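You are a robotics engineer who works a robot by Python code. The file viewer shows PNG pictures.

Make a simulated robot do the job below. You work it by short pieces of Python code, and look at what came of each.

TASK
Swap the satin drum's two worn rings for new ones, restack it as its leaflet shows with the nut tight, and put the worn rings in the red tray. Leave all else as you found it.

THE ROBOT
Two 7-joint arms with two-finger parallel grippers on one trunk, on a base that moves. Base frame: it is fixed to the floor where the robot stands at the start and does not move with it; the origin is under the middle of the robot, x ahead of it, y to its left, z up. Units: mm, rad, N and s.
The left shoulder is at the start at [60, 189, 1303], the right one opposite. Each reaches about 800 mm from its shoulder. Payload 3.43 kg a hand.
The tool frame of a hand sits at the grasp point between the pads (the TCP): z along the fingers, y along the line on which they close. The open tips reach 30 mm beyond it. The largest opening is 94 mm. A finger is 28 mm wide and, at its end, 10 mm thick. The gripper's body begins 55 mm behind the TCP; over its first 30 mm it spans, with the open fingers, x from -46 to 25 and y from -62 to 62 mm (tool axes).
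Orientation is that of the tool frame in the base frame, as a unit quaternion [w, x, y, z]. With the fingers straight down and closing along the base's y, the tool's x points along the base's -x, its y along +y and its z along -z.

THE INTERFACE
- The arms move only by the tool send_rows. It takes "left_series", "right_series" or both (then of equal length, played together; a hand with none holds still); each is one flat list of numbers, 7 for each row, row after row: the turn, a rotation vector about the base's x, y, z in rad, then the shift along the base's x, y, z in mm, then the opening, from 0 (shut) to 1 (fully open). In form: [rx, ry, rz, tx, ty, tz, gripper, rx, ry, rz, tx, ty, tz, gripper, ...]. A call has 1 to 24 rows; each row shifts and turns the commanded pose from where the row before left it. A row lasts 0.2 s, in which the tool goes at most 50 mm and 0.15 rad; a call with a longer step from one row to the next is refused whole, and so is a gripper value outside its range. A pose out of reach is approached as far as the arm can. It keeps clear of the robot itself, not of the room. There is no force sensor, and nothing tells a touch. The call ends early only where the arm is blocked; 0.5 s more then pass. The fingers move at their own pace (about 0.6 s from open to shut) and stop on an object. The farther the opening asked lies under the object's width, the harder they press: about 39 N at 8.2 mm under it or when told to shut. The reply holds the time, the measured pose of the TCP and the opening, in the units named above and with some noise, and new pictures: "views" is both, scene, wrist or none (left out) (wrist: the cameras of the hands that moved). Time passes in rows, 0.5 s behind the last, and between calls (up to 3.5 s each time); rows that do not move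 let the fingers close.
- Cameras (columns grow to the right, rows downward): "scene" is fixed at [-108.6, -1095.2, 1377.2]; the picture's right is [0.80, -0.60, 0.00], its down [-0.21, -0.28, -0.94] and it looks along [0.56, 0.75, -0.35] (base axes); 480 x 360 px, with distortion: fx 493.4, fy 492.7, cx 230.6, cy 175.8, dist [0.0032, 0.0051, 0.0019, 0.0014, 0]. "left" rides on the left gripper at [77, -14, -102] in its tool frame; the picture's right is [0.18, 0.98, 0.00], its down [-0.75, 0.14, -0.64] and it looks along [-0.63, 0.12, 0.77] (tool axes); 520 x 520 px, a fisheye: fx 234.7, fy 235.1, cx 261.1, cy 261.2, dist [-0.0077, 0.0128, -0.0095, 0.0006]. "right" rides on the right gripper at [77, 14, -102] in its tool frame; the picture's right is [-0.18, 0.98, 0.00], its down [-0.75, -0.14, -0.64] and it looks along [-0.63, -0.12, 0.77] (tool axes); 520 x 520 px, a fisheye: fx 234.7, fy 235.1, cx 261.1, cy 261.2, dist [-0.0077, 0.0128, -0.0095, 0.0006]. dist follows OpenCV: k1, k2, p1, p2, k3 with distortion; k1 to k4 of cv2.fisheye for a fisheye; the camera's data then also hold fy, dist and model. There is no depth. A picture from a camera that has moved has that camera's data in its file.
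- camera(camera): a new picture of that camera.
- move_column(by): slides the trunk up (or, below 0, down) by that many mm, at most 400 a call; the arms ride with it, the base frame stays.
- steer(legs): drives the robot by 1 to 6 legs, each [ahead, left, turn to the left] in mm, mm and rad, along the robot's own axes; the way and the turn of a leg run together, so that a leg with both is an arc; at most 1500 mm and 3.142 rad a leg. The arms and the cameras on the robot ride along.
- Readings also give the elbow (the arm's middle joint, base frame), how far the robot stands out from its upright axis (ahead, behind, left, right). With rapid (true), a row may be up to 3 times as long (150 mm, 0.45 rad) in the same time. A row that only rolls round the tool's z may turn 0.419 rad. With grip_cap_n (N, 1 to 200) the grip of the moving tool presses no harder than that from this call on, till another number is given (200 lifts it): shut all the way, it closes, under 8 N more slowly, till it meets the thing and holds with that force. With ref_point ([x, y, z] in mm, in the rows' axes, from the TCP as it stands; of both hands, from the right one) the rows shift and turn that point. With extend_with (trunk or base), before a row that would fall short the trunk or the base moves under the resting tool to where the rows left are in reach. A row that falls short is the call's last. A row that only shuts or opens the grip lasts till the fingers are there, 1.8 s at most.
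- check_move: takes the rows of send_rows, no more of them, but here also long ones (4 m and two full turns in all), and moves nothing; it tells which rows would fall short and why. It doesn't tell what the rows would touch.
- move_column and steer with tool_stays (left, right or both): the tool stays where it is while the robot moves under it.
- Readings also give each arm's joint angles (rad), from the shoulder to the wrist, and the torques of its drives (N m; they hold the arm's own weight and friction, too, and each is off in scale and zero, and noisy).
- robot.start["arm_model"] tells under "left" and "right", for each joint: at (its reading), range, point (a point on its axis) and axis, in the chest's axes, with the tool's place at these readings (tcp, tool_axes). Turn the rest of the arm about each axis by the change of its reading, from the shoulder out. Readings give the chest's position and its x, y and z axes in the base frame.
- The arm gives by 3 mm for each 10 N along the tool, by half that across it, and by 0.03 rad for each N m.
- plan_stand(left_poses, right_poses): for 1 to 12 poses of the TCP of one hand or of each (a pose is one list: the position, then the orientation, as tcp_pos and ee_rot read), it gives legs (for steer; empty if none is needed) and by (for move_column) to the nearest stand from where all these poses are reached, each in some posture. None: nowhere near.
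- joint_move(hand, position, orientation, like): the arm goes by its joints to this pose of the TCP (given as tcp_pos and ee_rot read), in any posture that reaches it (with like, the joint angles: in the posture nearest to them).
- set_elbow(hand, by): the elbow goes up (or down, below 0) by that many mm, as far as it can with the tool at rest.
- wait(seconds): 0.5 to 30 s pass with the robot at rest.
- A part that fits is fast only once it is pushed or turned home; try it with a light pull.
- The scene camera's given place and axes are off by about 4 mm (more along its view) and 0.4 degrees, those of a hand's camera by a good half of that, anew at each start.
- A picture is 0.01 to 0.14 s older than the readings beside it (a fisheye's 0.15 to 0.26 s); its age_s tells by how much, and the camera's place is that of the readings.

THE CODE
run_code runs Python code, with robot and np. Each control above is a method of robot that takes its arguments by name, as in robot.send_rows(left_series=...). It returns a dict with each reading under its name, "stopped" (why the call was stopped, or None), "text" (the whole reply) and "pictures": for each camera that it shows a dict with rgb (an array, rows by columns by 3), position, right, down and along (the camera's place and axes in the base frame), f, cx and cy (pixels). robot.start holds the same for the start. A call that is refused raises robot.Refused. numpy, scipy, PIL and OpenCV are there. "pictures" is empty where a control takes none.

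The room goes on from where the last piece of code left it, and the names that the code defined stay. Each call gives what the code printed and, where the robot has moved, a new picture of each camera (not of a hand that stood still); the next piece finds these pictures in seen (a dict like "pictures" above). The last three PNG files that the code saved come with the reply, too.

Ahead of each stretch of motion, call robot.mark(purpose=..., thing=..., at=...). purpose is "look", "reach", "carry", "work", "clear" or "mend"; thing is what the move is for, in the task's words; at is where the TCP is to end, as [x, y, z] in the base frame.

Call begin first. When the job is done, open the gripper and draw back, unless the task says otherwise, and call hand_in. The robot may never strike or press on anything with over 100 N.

Request:
begin()

```text
The code runs in /workdir/runs/start0.
time_s: 0.0
left_tcp_pos: [347.2, -55.3, 1153.7]
left_ee_rot: [-0.001, 0.0, 1.0, 0.001]
left_opening: 94.1
left_joint angles: [-0.707, 0.407, 0.234, 1.862, 0.0, 0.637, 0.707]
left_joint torques: [-0.34, -12.01, -5.65, -2.32, 0.16, -0.11, 0.15]
left_elbow: [199.1, 66.2, 1553.8]
right_tcp_pos: [355.7, -357.6, 1102.9]
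right_ee_rot: [-0.001, -0.001, 1.0, 0.001]
right_opening: 94.1
right_joint angles: [0.517, 0.387, 0.37, 1.953, 0.0, 0.429, -0.517]
right_joint torques: [-0.73, -11.74, -8.15, -3.06, -0.06, 0.06, 0.03]
right_elbow: [229.1, -285.5, 1542.8]
trunk travel left (down, up): [-875.0, 115.0]
robot x, y, heading: [1.3, 1.2, 0.001]
stands out: [409.0, 230.0, 280.0, 420.0]
chest position: [1.0, -1.3, 1302.1]
chest axes: [[1.0, 0.0, -0.0013], [0.0, 1.0, 0.0012], [0.0013, -0.0012, 1.0]]
at 0 s; pictures: scene, right, left
```

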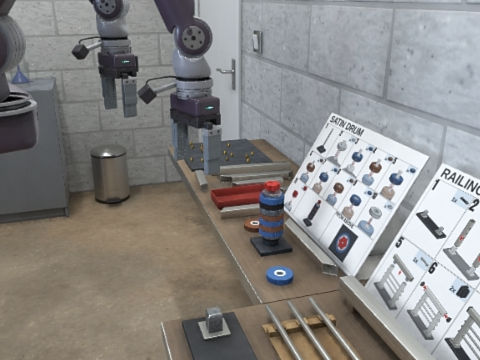

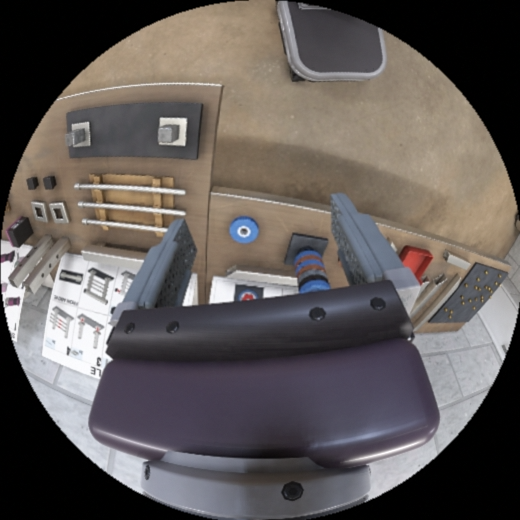

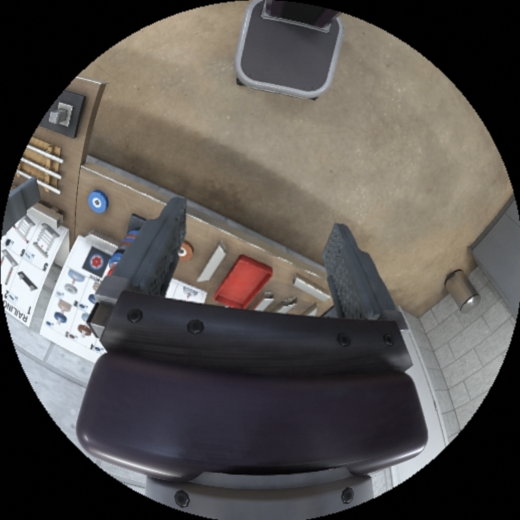

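```python
from PIL import Image
import cv2, os
print(robot.start.keys())
P=robot.start['pictures']
for k,v in P.items():
    print(k,{a:(b if a!='rgb' else b.shape) for a,b in v.items()})
def crop(img,box,s,name):
    im=Image.fromarray(np.asarray(img,dtype=np.uint8)).crop(box)
    im=im.resize((int(im.width*s),int(im.height*s)),Image.LANCZOS); im.save(name)
crop(P['scene']['rgb'],(270,100,440,290),6,'a.png')
crop(P['scene']['rgb'],(160,130,340,310),6,'b.png')
print(robot.start['arm_model'])
```

```text
dict_keys(['stopped', 'text', 'time_s', 'left_tcp_pos', 'left_ee_rot', 'left_opening', 'left_joint angles', 'left_joint torques', 'left_elbow', 'right_tcp_pos', 'right_ee_rot', 'right_opening', 'right_joint angles', 'right_joint torques', 'right_elbow', 'trunk travel left (down, up)', 'robot x, y, heading', 'stands out', 'chest position', 'chest axes', 'pictures', 'arm_model'])
scene {'position': array([ -108.6, -1095.2,  1377.2]), 'right': array([ 0.8032, -0.5957,  0.    ]), 'down': array([-0.2063, -0.2782, -0.9381]), 'along': array([ 0.5589,  0.7535, -0.3464]), 'f': 493.4, 'cx': 230.6, 'cy': 175.8, 'fy': 492.7, 'dist': array([0.0032, 0.0051, 0.0019, 0.0014, 0.    ]), 'model': 'radial', 'age_s': 0.098, 'rgb': (360, 480, 3)}
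right {'position': array([ 279.4, -341.7, 1204.3]), 'right': array([0.1839, 0.9829, 0.0013]), 'down': array([ 0.7546, -0.1421,  0.6407]), 'along': array([ 0.63  , -0.1169, -0.7678]), 'f': 234.7, 'cx': 261.1, 'cy': 261.2, 'fy': 235.1, 'dist': array([-0.0077,  0.0128, -0.0095,  0.0006]), 'model': 'fisheye', 'age_s': 0.231, 'rgb': (520, 520, 3)}
left {'position': array([ 269.6,  -70.6, 1254.4]), 'right': array([-0.1845,  0.9828,  0.001 ]), 'down': array([0.754 , 0.141 , 0.6415]), 'along': array([ 0.6303,  0.1191, -0.7671]), 'f': 234.7, 'cx': 261.1, 'cy': 261.2, 'fy': 235.1, 'dist': array([-0.0077,  0.0128, -0.0095,  0.0006]), 'model': 'fisheye', 'age_s': 0.182, 'rgb': (520, 520, 3)}
{'left': {'at': [-0.70721, 0.40736, 0.23387, 1.86262, 0.0, 0.63722, 0.70721], 'range': [[-2.25147, 2.25147], [-0.31416, 2.70526], [-0.45379, 1.65806], [0.03491, 2.56563], [-2.86234, 2.86234], [-2.00713, 0.95993], [-3.00197, 3.00197]], 'point': [[58.5, 190.3, -99.8], [58.4, 190.4, 0.2], [106.0, 149.7, 146.1], [199.2, 70.1, 252.8], [259.6, 18.5, 204.1], [343.0, -52.9, 56.5], [343.1, -53.0, -13.5]], 'axis': [[-0.0013, 0.0012, 1.0], [0.6497, 0.7602, -0.0001], [0.6497, 0.7602, -0.0001], [0.6497, 0.7602, -0.0001], [-0.4536, 0.3878, 0.8024], [0.6497, 0.7602, -0.0001], [-0.0016, 0.0015, 1.0]], 'slides': [False, False, False, False, False, False, False], 'tcp': [343.3, -53.2, -148.5], 'tool_axes': [[-1.0, 0.0001, -0.0016], [0.0001, 1.0, -0.0015], [0.0016, -0.0015, -1.0]]}, 'right': {'at': [0.51662, 0.38816, 0.37088, 1.95355, -0.00035, 0.42865, -0.51644], 'range': [[-2.25147, 2.25147], [-0.31416, 2.70526], [-0.45379, 1.65806], [0.03491, 2.56563], [-2.86234, 2.86234], [-2.00713, 0.95993], [-3.00197, 3.00197]], 'point': [[58.5, -187.4, -99.3], [58.4, -187.2, 0.7], [110.4, -216.7, 147.8], [227.2, -283.0, 239.3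], [286.0, -316.5, 175.2], [352.7, -354.5, 8.0], [352.8, -354.6, -62.0]], 'axis': [[0.0013, -0.0012, -1.0], [0.494, 0.8695, -0.0004], [0.494, 0.8695, -0.0004], [0.494, 0.8695, -0.0004], [0.3629, -0.2066, -0.9086], [0.4937, 0.8696, -0.0006], [0.0015, -0.0015, -1.0]], 'slides': [False, False, False, False, False, False, False], 'tcp': [353.0, -354.8, -197.0], 'tool_axes': [[-1.0, -0.0002, -0.0015], [-0.0002, 1.0, -0.0015], [0.0015, -0.0015, -1.0]]}}
at 0 s; pictures: a.png, b.png
```

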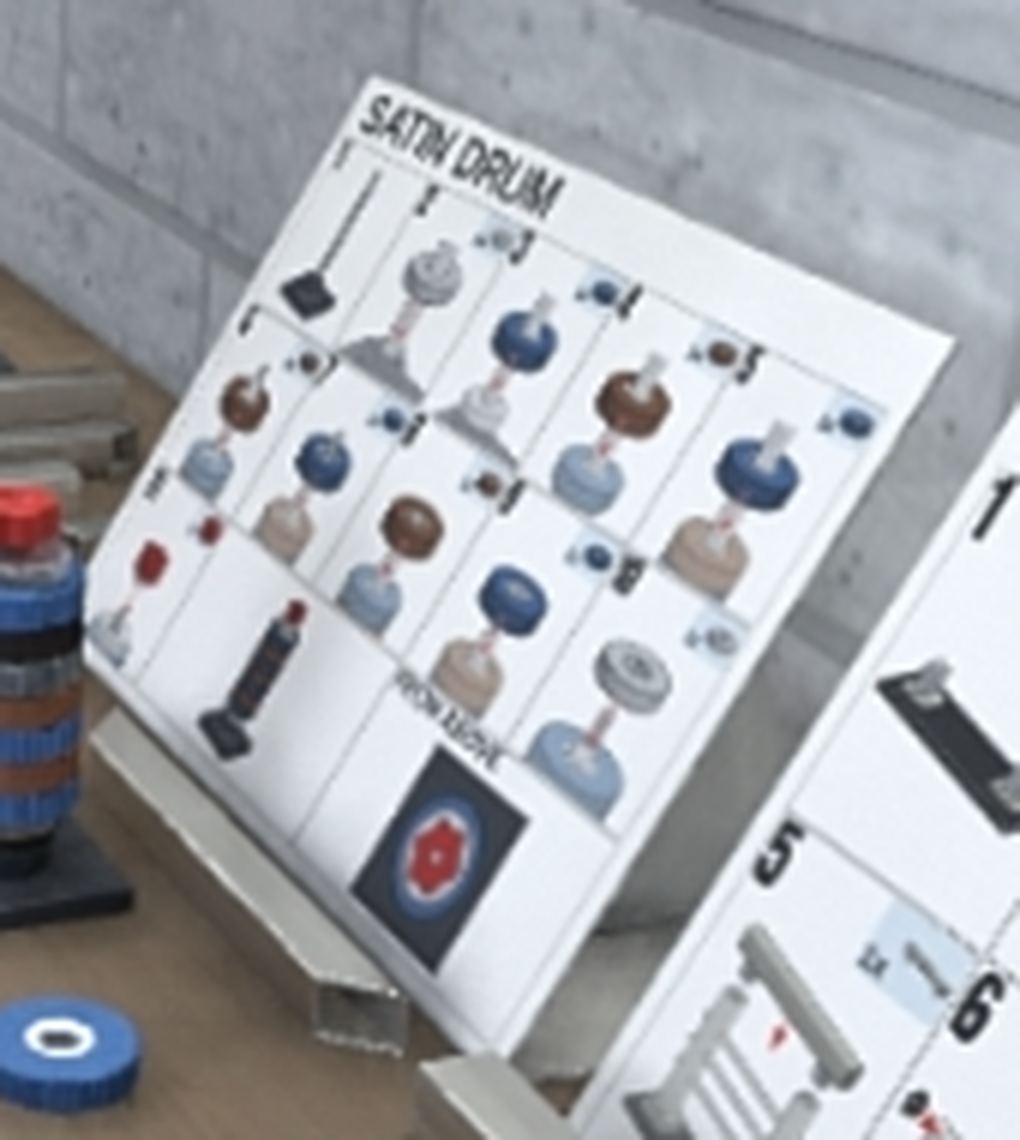

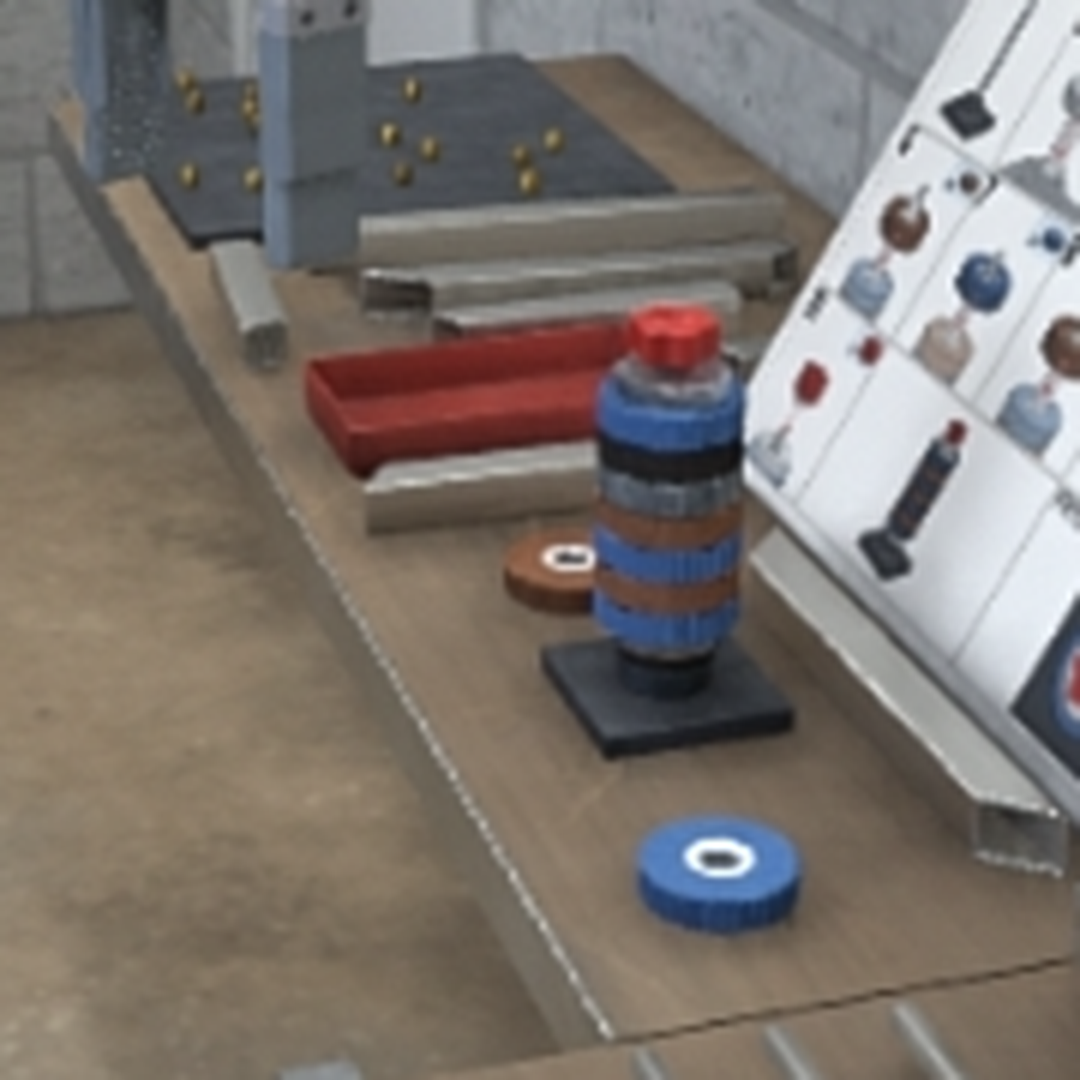

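```python
from scipy.spatial.transform import Rotation as Rot
def avg(cam,n=6):
    ps=[robot.camera(camera=cam)['pictures'][cam] for _ in range(n)]
    p=dict(ps[-1]); p['rgb']=np.mean([q['rgb'].astype(float) for q in ps],0).round().astype(np.uint8)
    for k in ['position','right','down','along']: p[k]=np.mean([q[k] for q in ps],0)
    return p
def ray(p,u,v):
    K=np.array([[p['f'],0,p['cx']],[0,p['fy'],p['cy']],[0,0,1.]])
    pt=np.array([[[u,v]]],float)
    if p['model']=='fisheye':
        x,y=(u-p['cx'])/p['f'],(v-p['cy'])/p['fy']; td=np.hypot(x,y); k=p['dist']; t=td
        for _ in range(20): t=td/(1+k[0]*t**2+k[1]*t**4+k[2]*t**6+k[3]*t**8)
        d=np.array([np.sin(t)*x/max(td,1e-9),np.sin(t)*y/max(td,1e-9),np.cos(t)])
    else:
        x,y=cv2.undistortPoints(pt,K,np.array(p['dist']))[0,0]; d=np.array([x,y,1])
    d=d[0]*p['right']+d[1]*p['down']+d[2]*p['along']
    return np.array(p['position']),d/np.linalg.norm(d)
def proj(p,X):
    X=np.atleast_2d(X)-p['position']; c=np.stack([X@p['right'],X@p['down'],X@p['along']],1)
    if p['model']=='fisheye':
        r=np.hypot(c[:,0],c[:,1]); t=np.arctan2(r,c[:,2]); k=p['dist']
        td=t*(1+k[0]*t**2+k[1]*t**4+k[2]*t**6+k[3]*t**8)
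        return np.stack([p['cx']+p['f']*td*c[:,0]/r,p['cy']+p['fy']*td*c[:,1]/r],1)
    K=np.array([[p['f'],0,p['cx']],[0,p['fy'],p['cy']],[0,0,1.]])
    return cv2.projectPoints(c.astype(float),np.zeros(3),np.zeros(3),K,np.array(p['dist']))[0][:,0]
def onz(p,u,v,z):
    o,d=ray(p,u,v); return o+d*(z-o[2])/d[2]
def tri(*obs):
    A=np.zeros((3,3));b=np.zeros(3);L=[]
    for p,u,v in obs:
        o,d=ray(p,u,v);M=np.eye(3)-np.outer(d,d);A+=M;b+=M@o;L.append((o,M))
    X=np.linalg.solve(A,b); return X,[round(float(np.linalg.norm(M@(X-o))),1) for o,M in L]
def gcrop(p,box,s,name,step=10,pts=None):
    img=p['rgb'] if isinstance(p,dict) else p
    x0,y0,x1,y1=box
    im=np.array(Image.fromarray(img).crop(box).resize((int((x1-x0)*s),int((y1-y0)*s)),Image.BICUBIC))
    f=lambda u,v:(int(round((u-x0+.5)*s-.5)),int(round((v-y0+.5)*s-.5)))
    if step:
        for u in range(-(-x0//step)*step,x1,step):
            a=f(u,0)[0]; cv2.line(im,(a,0),(a,8),(255,255,0),1); cv2.putText(im,str(u),(a-12,20),0,.4,(255,255,0),1)
        for v in range(-(-y0//step)*step,y1,step):
            a=f(0,v)[1]; cv2.line(im,(0,a),(8,a),(255,255,0),1); cv2.putText(im,str(v),(10,a+4),0,.4,(255,255,0),1)
    if pts is not None:
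        for u,v in pts: cv2.circle(im,f(u,v),1,(0,255,0),-1)
    Image.fromarray(im).save(name)
S0=avg('scene');R0=avg('right');L0=avg('left')
gcrop(S0,(235,170,315,295),9,'a.png')
gcrop(R0,(200,180,360,320),7,'b.png')
gcrop(L0,(60,160,300,350),4.5,'c.png')
```

```text
at 0 s; pictures: a.png, b.png, c.png
```

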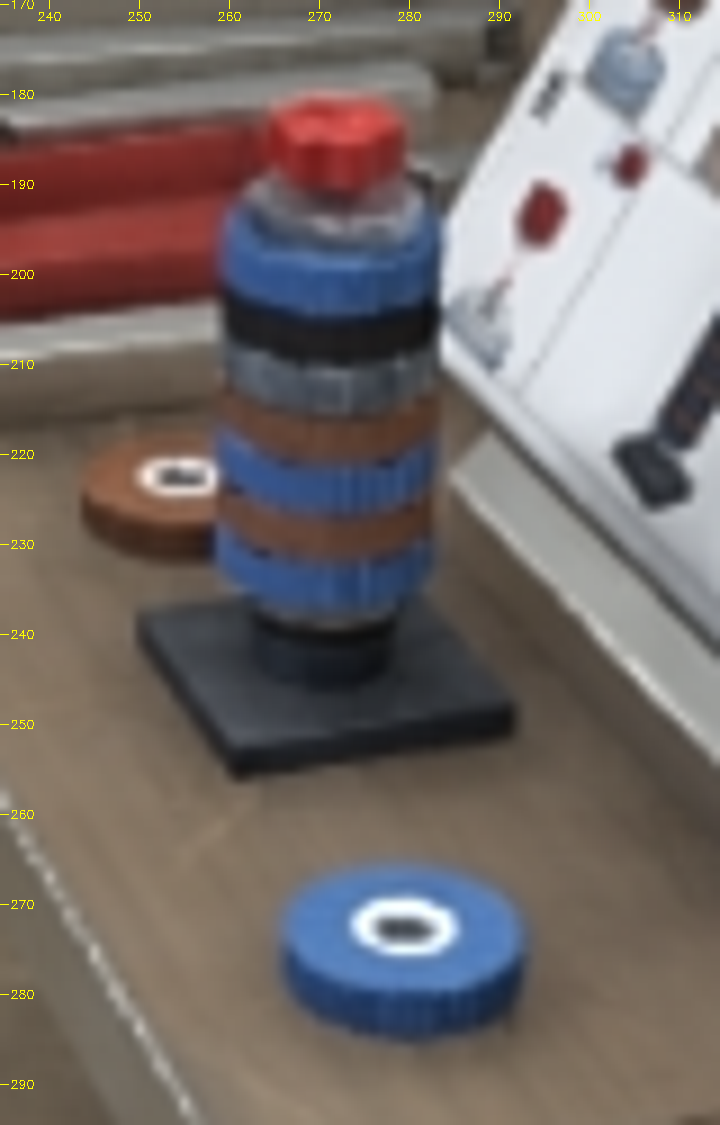

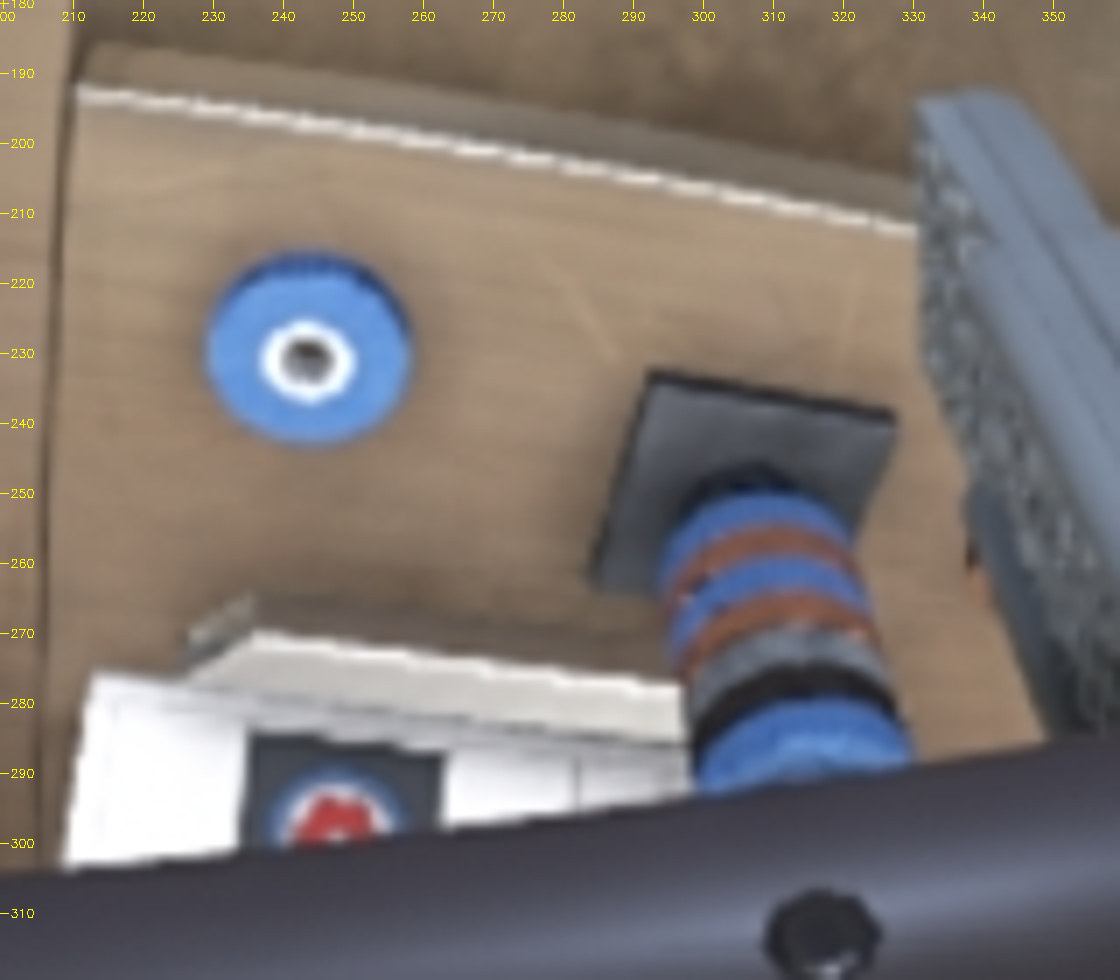

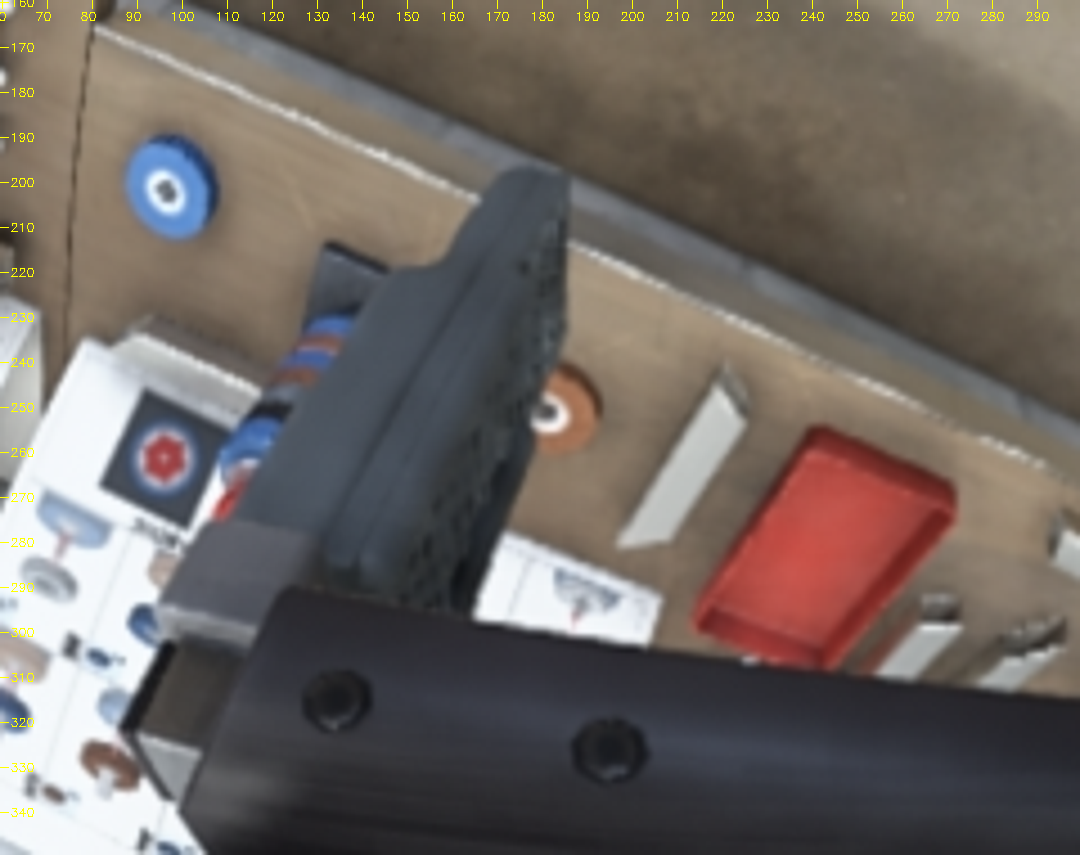

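```python
np.set_printoptions(precision=1,suppress=True)
print('blue',tri((S0,279.4,272.5),(R0,243.5,231),(L0,96.5,202)))
print('blue RL',tri((R0,243.5,231),(L0,96.5,202)))
print('brown',tri((S0,254.6,222.4),(L0,181,251)))
print('plate corner fr',tri((S0,260.5,253),(R0,292.5,234.3),(L0,132,214.5)))
print('plate corner fl',tri((S0,250,238),(R0,327.3,240)))
print('plate corner br',tri((S0,291.5,248),(R0,284,263.5)))
print('tray corner', tri((S0,218.3,201.5),(L0,240,259)), tri((S0,210.8,190.5),(L0,271.5,273)))
gcrop(S0,(160,130,340,310),6,'a.png')
gcrop(S0,(280,105,440,285),6,'b.png')
gcrop(R0,(0,60,520,360),2.2,'c.png',step=20)
```

```text
blue (array([ 518.2, -421.3,  818.5]), [2.2, 3.3, 1.1])
blue RL (array([ 516.4, -420.2,  819.5]), [2.2, 2.2])
brown (array([ 632.1, -200.3,  819.2]), [0.7, 0.7])
plate corner fr (array([ 546.9, -325.8,  812.8]), [1.8, 3.0, 1.4])
plate corner fl (array([ 570.2, -256.5,  815.7]), [2.2, 2.2])
plate corner br (array([ 617.3, -353.6,  815.1]), [2.3, 2.3])
tray corner (array([620.1, -54.7, 831.4]), [0.3, 0.3]) (array([650.8,  27.3, 830.6]), [0.4, 0.4])
at 0 s; pictures: a.png, b.png, c.png
```

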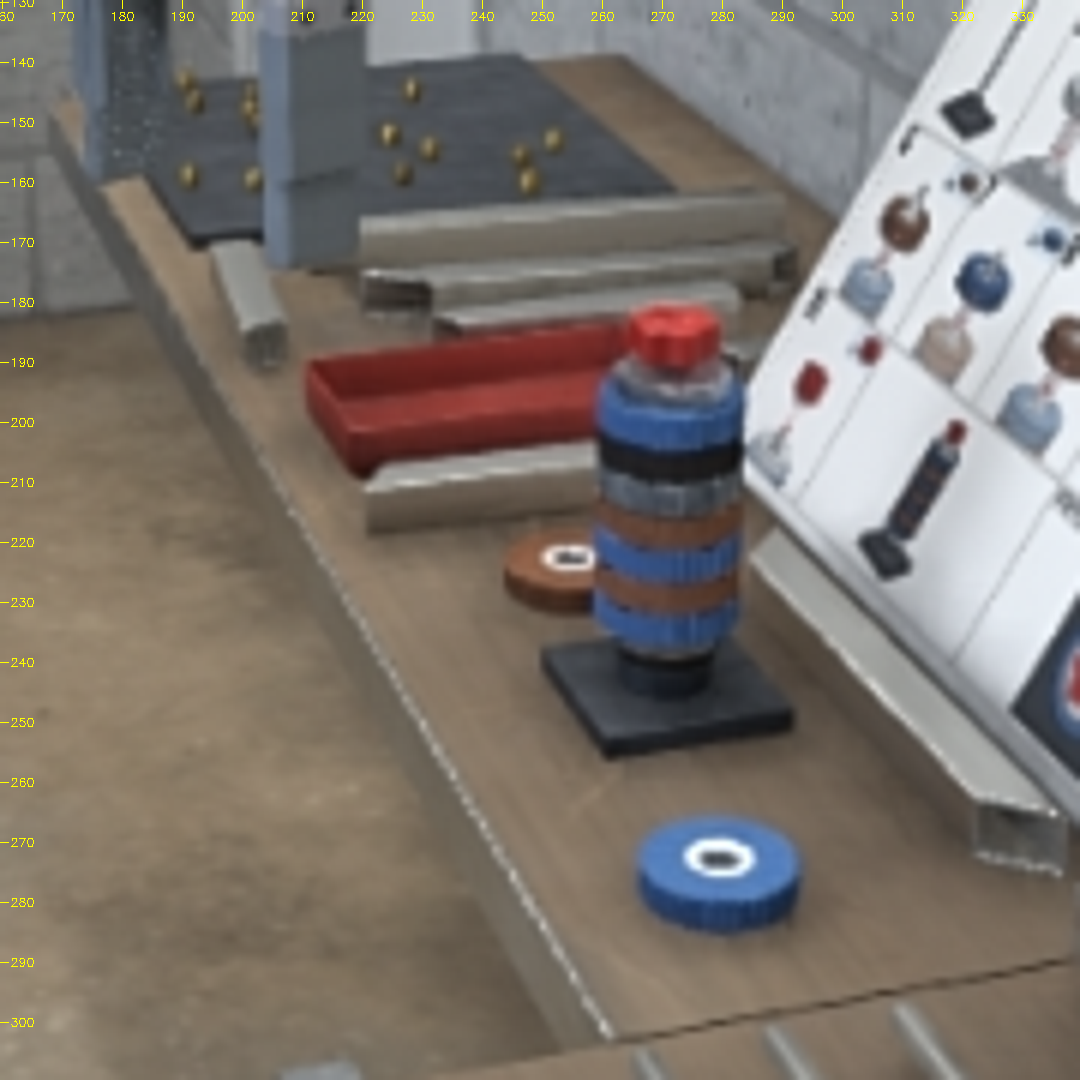

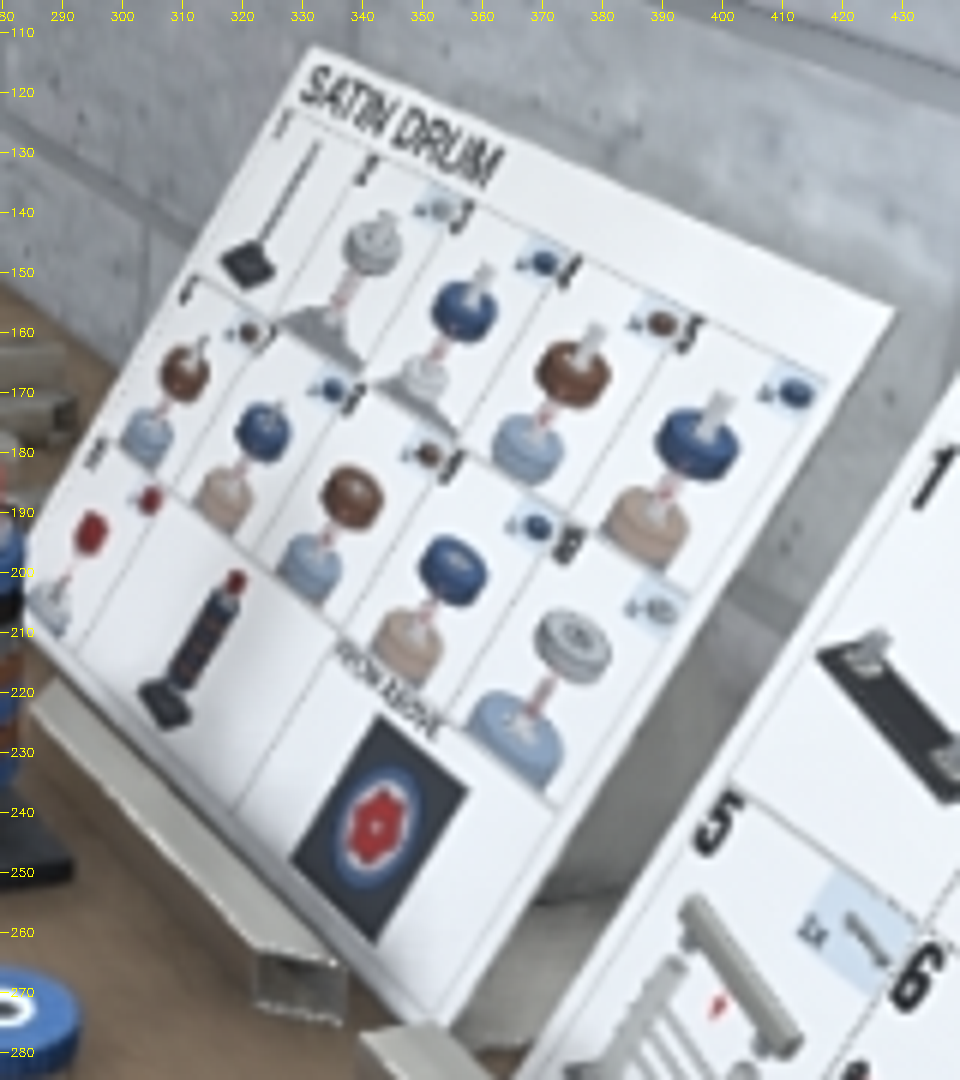

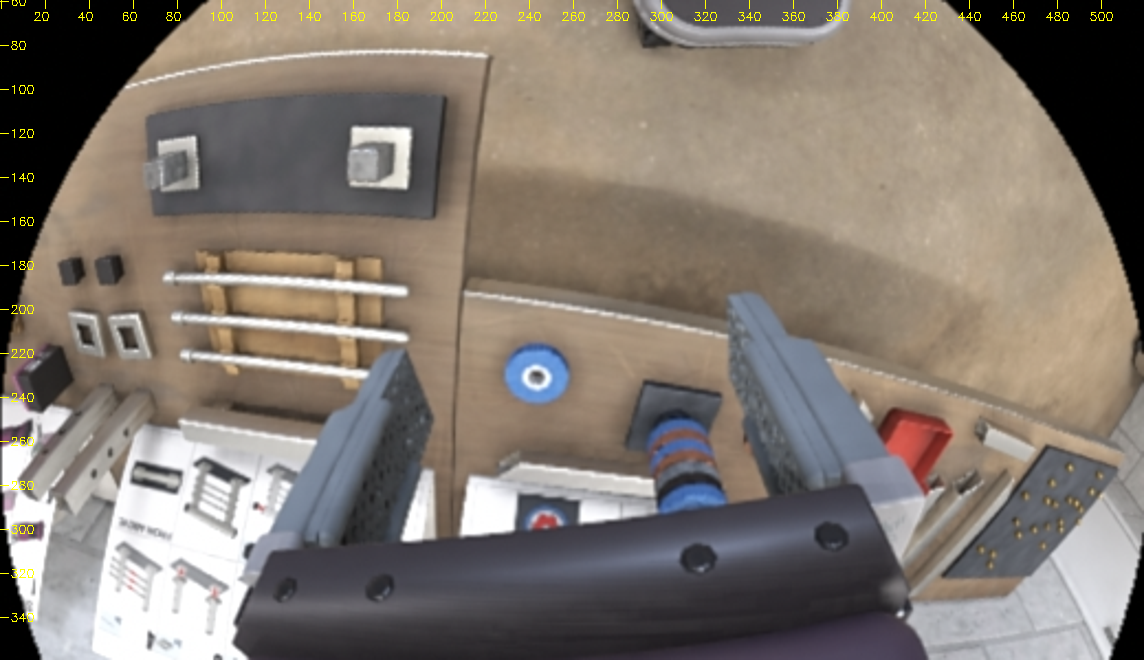

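```python
def topview(p,z,xr,yr,s,name=None,step=50):
    xs=np.arange(xr[1],xr[0],-1/s); ys=np.arange(yr[1],yr[0],-1/s)
    X,Y=np.meshgrid(xs,ys,indexing='ij')
    uv=proj(p,np.stack([X.ravel(),Y.ravel(),np.full(X.size,z)],1)).reshape(X.shape+(2,)).astype(np.float32)
    im=cv2.remap(p['rgb'],uv[...,0],uv[...,1],cv2.INTER_CUBIC)
    if step:
        for x in range(-(-int(xr[0])//step)*step,int(xr[1]),step):
            a=int((xr[1]-x)*s); cv2.line(im,(0,a),(8,a),(255,255,0),1); cv2.putText(im,str(x),(10,a+4),0,.4,(255,255,0),1)
            for y in range(-(-int(yr[0])//step)*step,int(yr[1]),step):
                cv2.circle(im,(int((yr[1]-y)*s),a),1,(255,255,0),-1)
        for y in range(-(-int(yr[0])//step)*step,int(yr[1]),step):
            a=int((yr[1]-y)*s); cv2.line(im,(a,0),(a,8),(255,255,0),1); cv2.putText(im,str(y),(a-14,20),0,.4,(255,255,0),1)
    if name: Image.fromarray(im).save(name)
    return im
topview(R0,808,(380,850),(-560,120),1.6,'a.png');
topview(L0,808,(380,850),(-560,120),1.6,'b.png');
# axis estimate
ax=np.array([593.8,-305.0])
def zat(p,u,v,xy):
    o,d=ray(p,u,v); t=((xy-o[:2])@d[:2])/(d[:2]@d[:2]); X=o+t*d; return X
o=S0['position']; h=(o[:2]-ax)/np.linalg.norm(o[:2]-ax)
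print('nut top',zat(S0,272,183.2,ax))
for v,r in [(186,17),(191,17),(194,22),(196.5,22),(198.7,29),(204.5,29),(210,29),(215.5,29),(221,29),(226.5,29),(232,29),(237.2,29),(239,22),(246,17)]:
    print(v,zat(S0,271,v,ax+h*r))
print('ring width',np.linalg.norm(zat(S0,258.7,215,ax)-zat(S0,283.3,215,ax)))
print('nut width',np.linalg.norm(zat(S0,264.3,186,ax)-zat(S0,279.8,186,ax)))
print('washer width',np.linalg.norm(zat(S0,262,191,ax)-zat(S0,282,191,ax)))
print('blue w',np.linalg.norm(onz(S0,265.8,273,818.5)-onz(S0,293.2,273,818.5)), np.linalg.norm(onz(R0,229,231,818.5)-onz(R0,258.3,231,818.5)))
print('hole',np.linalg.norm(onz(R0,240,231,818.5)-onz(R0,247,231,818.5)))
print('leaflet',tri((S0,354,276.5),(R0,212.7,276),(L0,78,235)))
```

```text
nut top [ 594.8 -305.8  970.3]
186 [ 581.9 -317.2  970. ]
191 [ 582.2 -317.4  957.9]
194 [ 579.  -321.3  952.6]
196.5 [ 579.1 -321.4  946.5]
198.7 [ 574.6 -326.7  944. ]
204.5 [ 574.9 -327.   929.8]
210 [ 575.2 -327.2  916.2]
215.5 [ 575.4 -327.5  902.5]
221 [ 575.7 -327.7  888.7]
226.5 [ 576.  -328.   874.7]
232 [ 576.3 -328.3  860.7]
237.2 [ 576.6 -328.5  847.3]
239 [ 581.3 -323.4  839. ]
246 [ 585.1 -320.   817.9]
ring width 57.368991640334386
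nut width 35.36956816375985
washer width 45.80082254165873
blue w 58.316878704914004 57.29589762660677
hole 13.673834058999196
leaflet (array([ 632.5, -523.7,  813.2]), [7.0, 6.9, 0.2])
at 0 s; pictures: a.png, b.png
```

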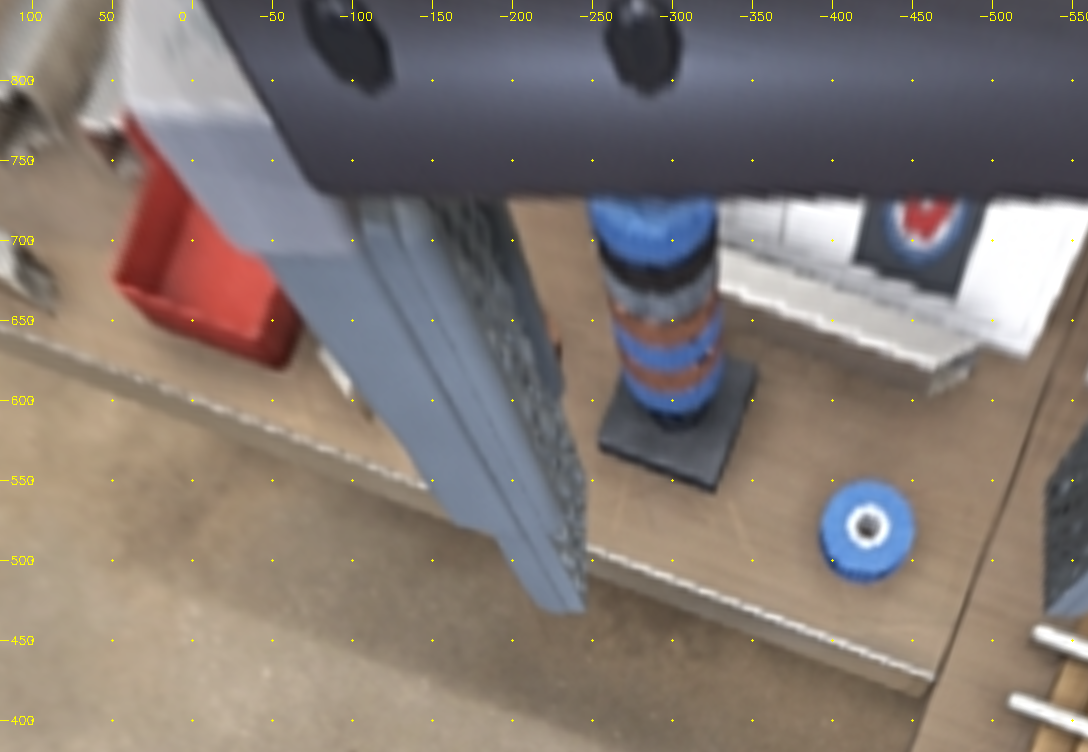

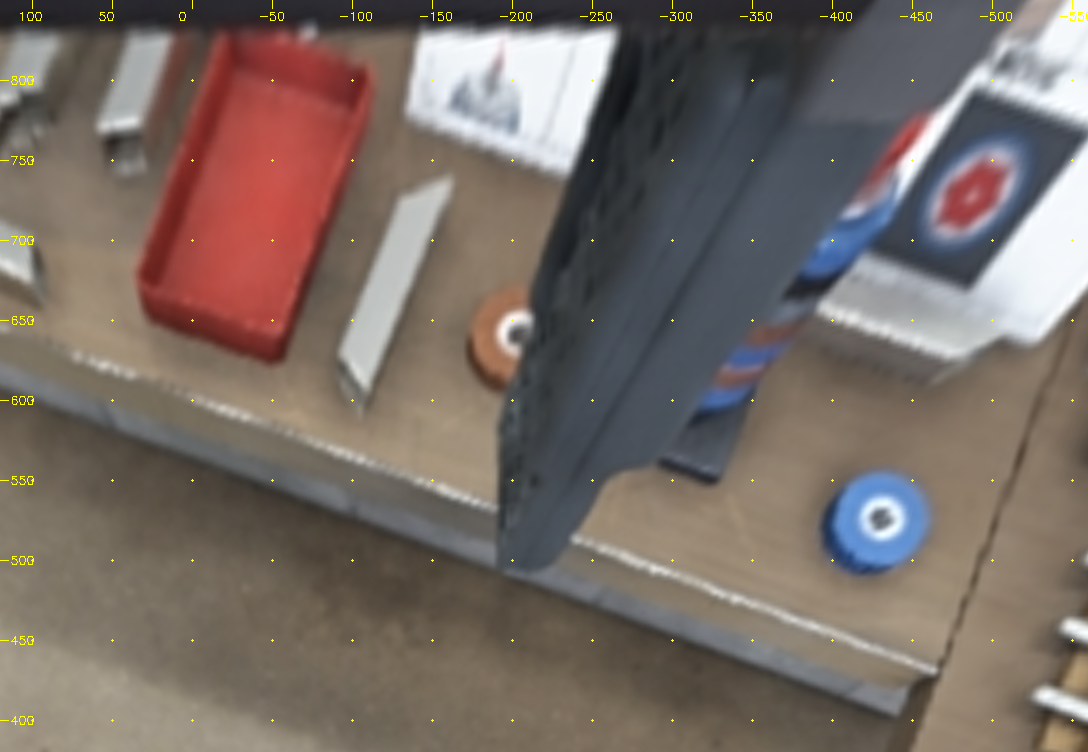

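```python
print('base corners', tri((L0,237,76),(R0,292,66)), tri((L0,328,90),(R0,380,72)))
topview(L0,250,(-100,800),(-600,500),0.9,'a.png',step=100);
topview(R0,805,(100,800),(-800,200),1.0,'b.png',step=100);
print('table corner',tri((S0,162,323),(R0,222,85),(L0,103,84)))
print('leaflet top corners', )
rs=[robot.camera(camera='right') for _ in range(5)]
for r in rs: print({k:v for k,v in r.items() if k not in('pictures','text')}, r['pictures']['right']['position'])
gcrop(L0,(180,0,400,140),4.5,'c.png',step=20)
```

```text
base corners (array([ 172. , -190.4,  170. ]), [14.2, 14.2]) (array([172.4, 211.7, 136.1]), [14.6, 14.6])
table corner (array([ 246. , -398.2,  798.6]), [2.0, 2.7, 0.8])
leaflet top corners
{'stopped': None, 'taken': ''} [ 279.4 -341.7 1204.3]
{'stopped': None, 'taken': ''} [ 279.4 -341.7 1204.3]
{'stopped': None, 'taken': ''} [ 279.4 -341.7 1204.3]
{'stopped': None, 'taken': ''} [ 279.4 -341.7 1204.3]
{'stopped': None, 'taken': ''} [ 279.4 -341.7 1204.3]
at 0 s; pictures: a.png, b.png, c.png
```

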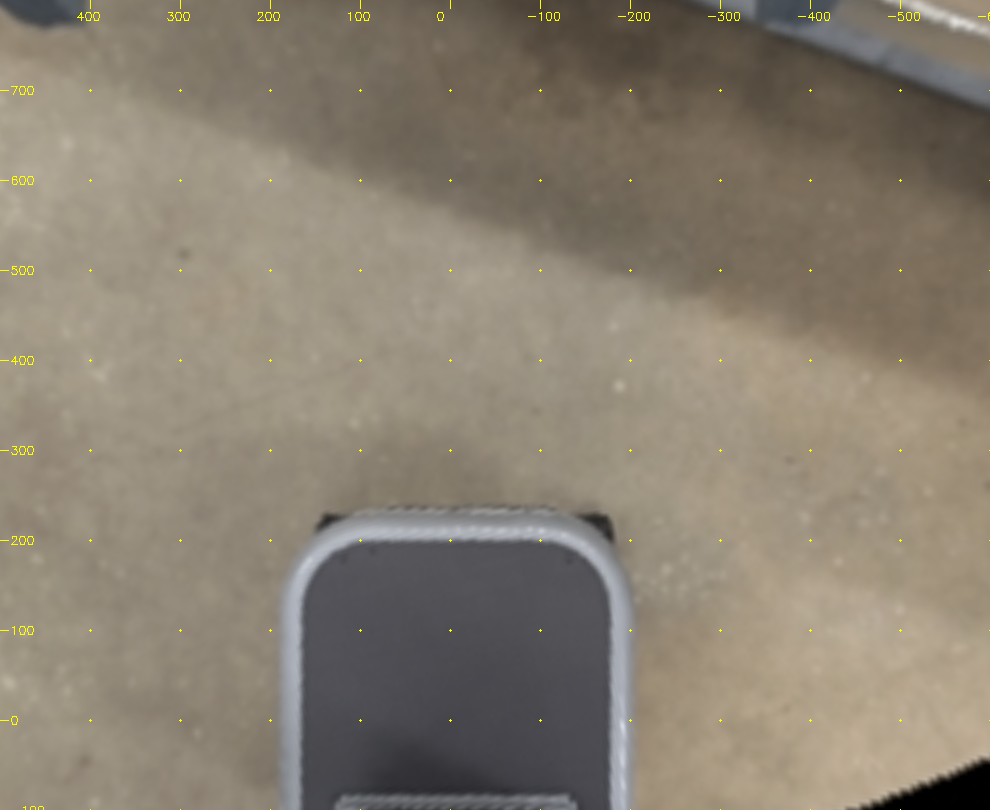

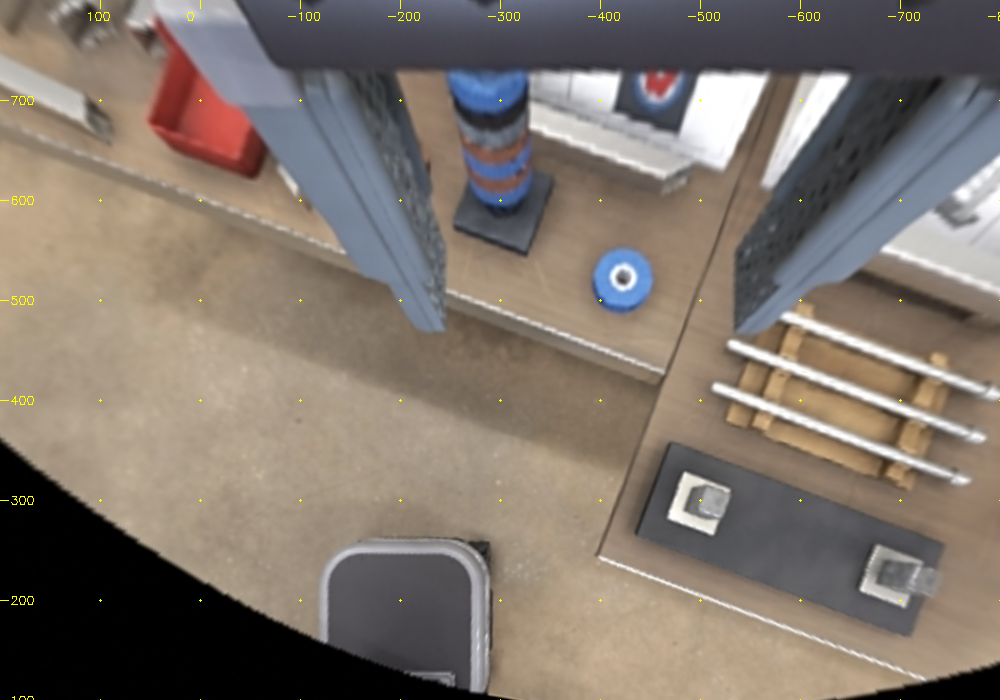

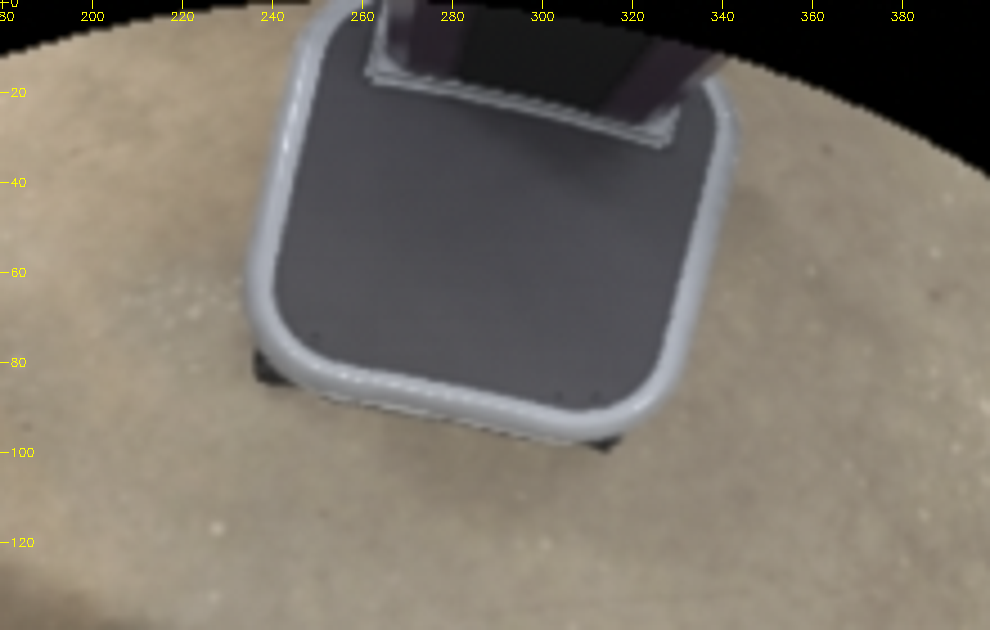

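```python
robot.mark(purpose="reach",thing="nut of the satin drum",at=[594,-305,985])
r=robot.steer(legs=[[249,108,-0.35]])
print(r['text'])
S1=avg('scene');R1=avg('right');L1=avg('left')
last=r
```

```text
time_s: 2.5
left_tcp_pos: [567.6, -111.3, 1153.1]
left_ee_rot: [0.0, 0.176, 0.984, 0.0]
left_opening: 94.1
left_joint angles: [-0.709, 0.408, 0.234, 1.861, 0.0, 0.641, 0.709]
left_joint torques: [-0.94, -12.35, -5.73, -2.15, 0.05, -0.11, 0.19]
left_elbow: [476.5, 56.1, 1556.9]
right_tcp_pos: [474.0, -397.9, 1104.7]
right_ee_rot: [0.0, 0.176, 0.984, 0.001]
right_opening: 94.1
right_joint angles: [0.517, 0.387, 0.37, 1.953, 0.0, 0.431, -0.518]
right_joint torques: [-0.34, -12.28, -7.95, -2.91, 0.03, -0.01, -0.04]
right_elbow: [377.2, -286.6, 1540.8]
trunk travel left (down, up): [-875.0, 115.0]
robot x, y, heading: [265.1, 61.2, -0.355]
stands out: [410.0, 250.0, 280.0, 420.0]
chest position: [265.0, 58.7, 1302.3]
chest axes: [[0.9378, -0.3471, -0.0017], [0.3471, 0.9378, 0.0011], [0.0012, -0.0016, 1.0]]
at 3 s; pictures: scene, right, left
```

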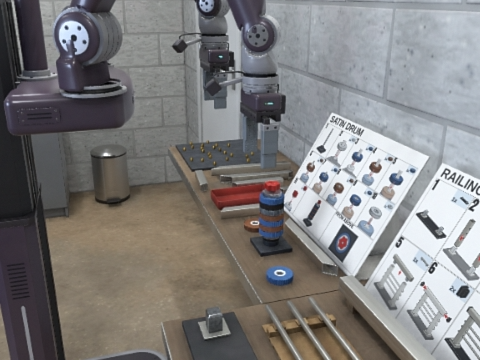

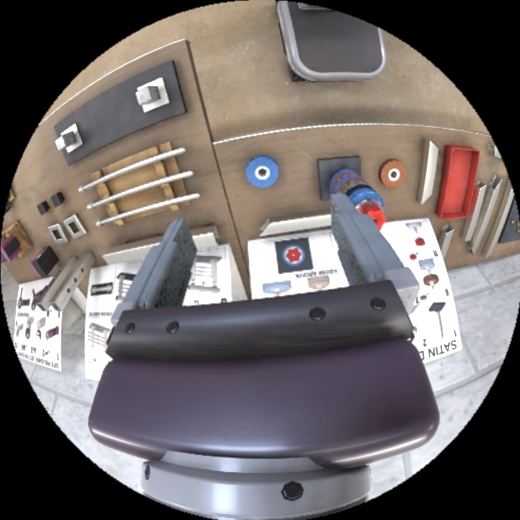

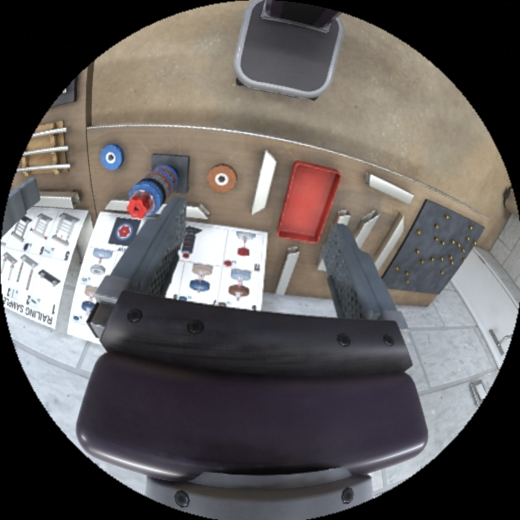

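```python
gcrop(R1,(235,135,425,245),6,'a.png')
gcrop(L1,(90,135,250,240),7,'b.png')
gcrop(L1,(150,150,350,320),5.5,'c.png')
```

```text
at 3 s; pictures: a.png, b.png, c.png
```

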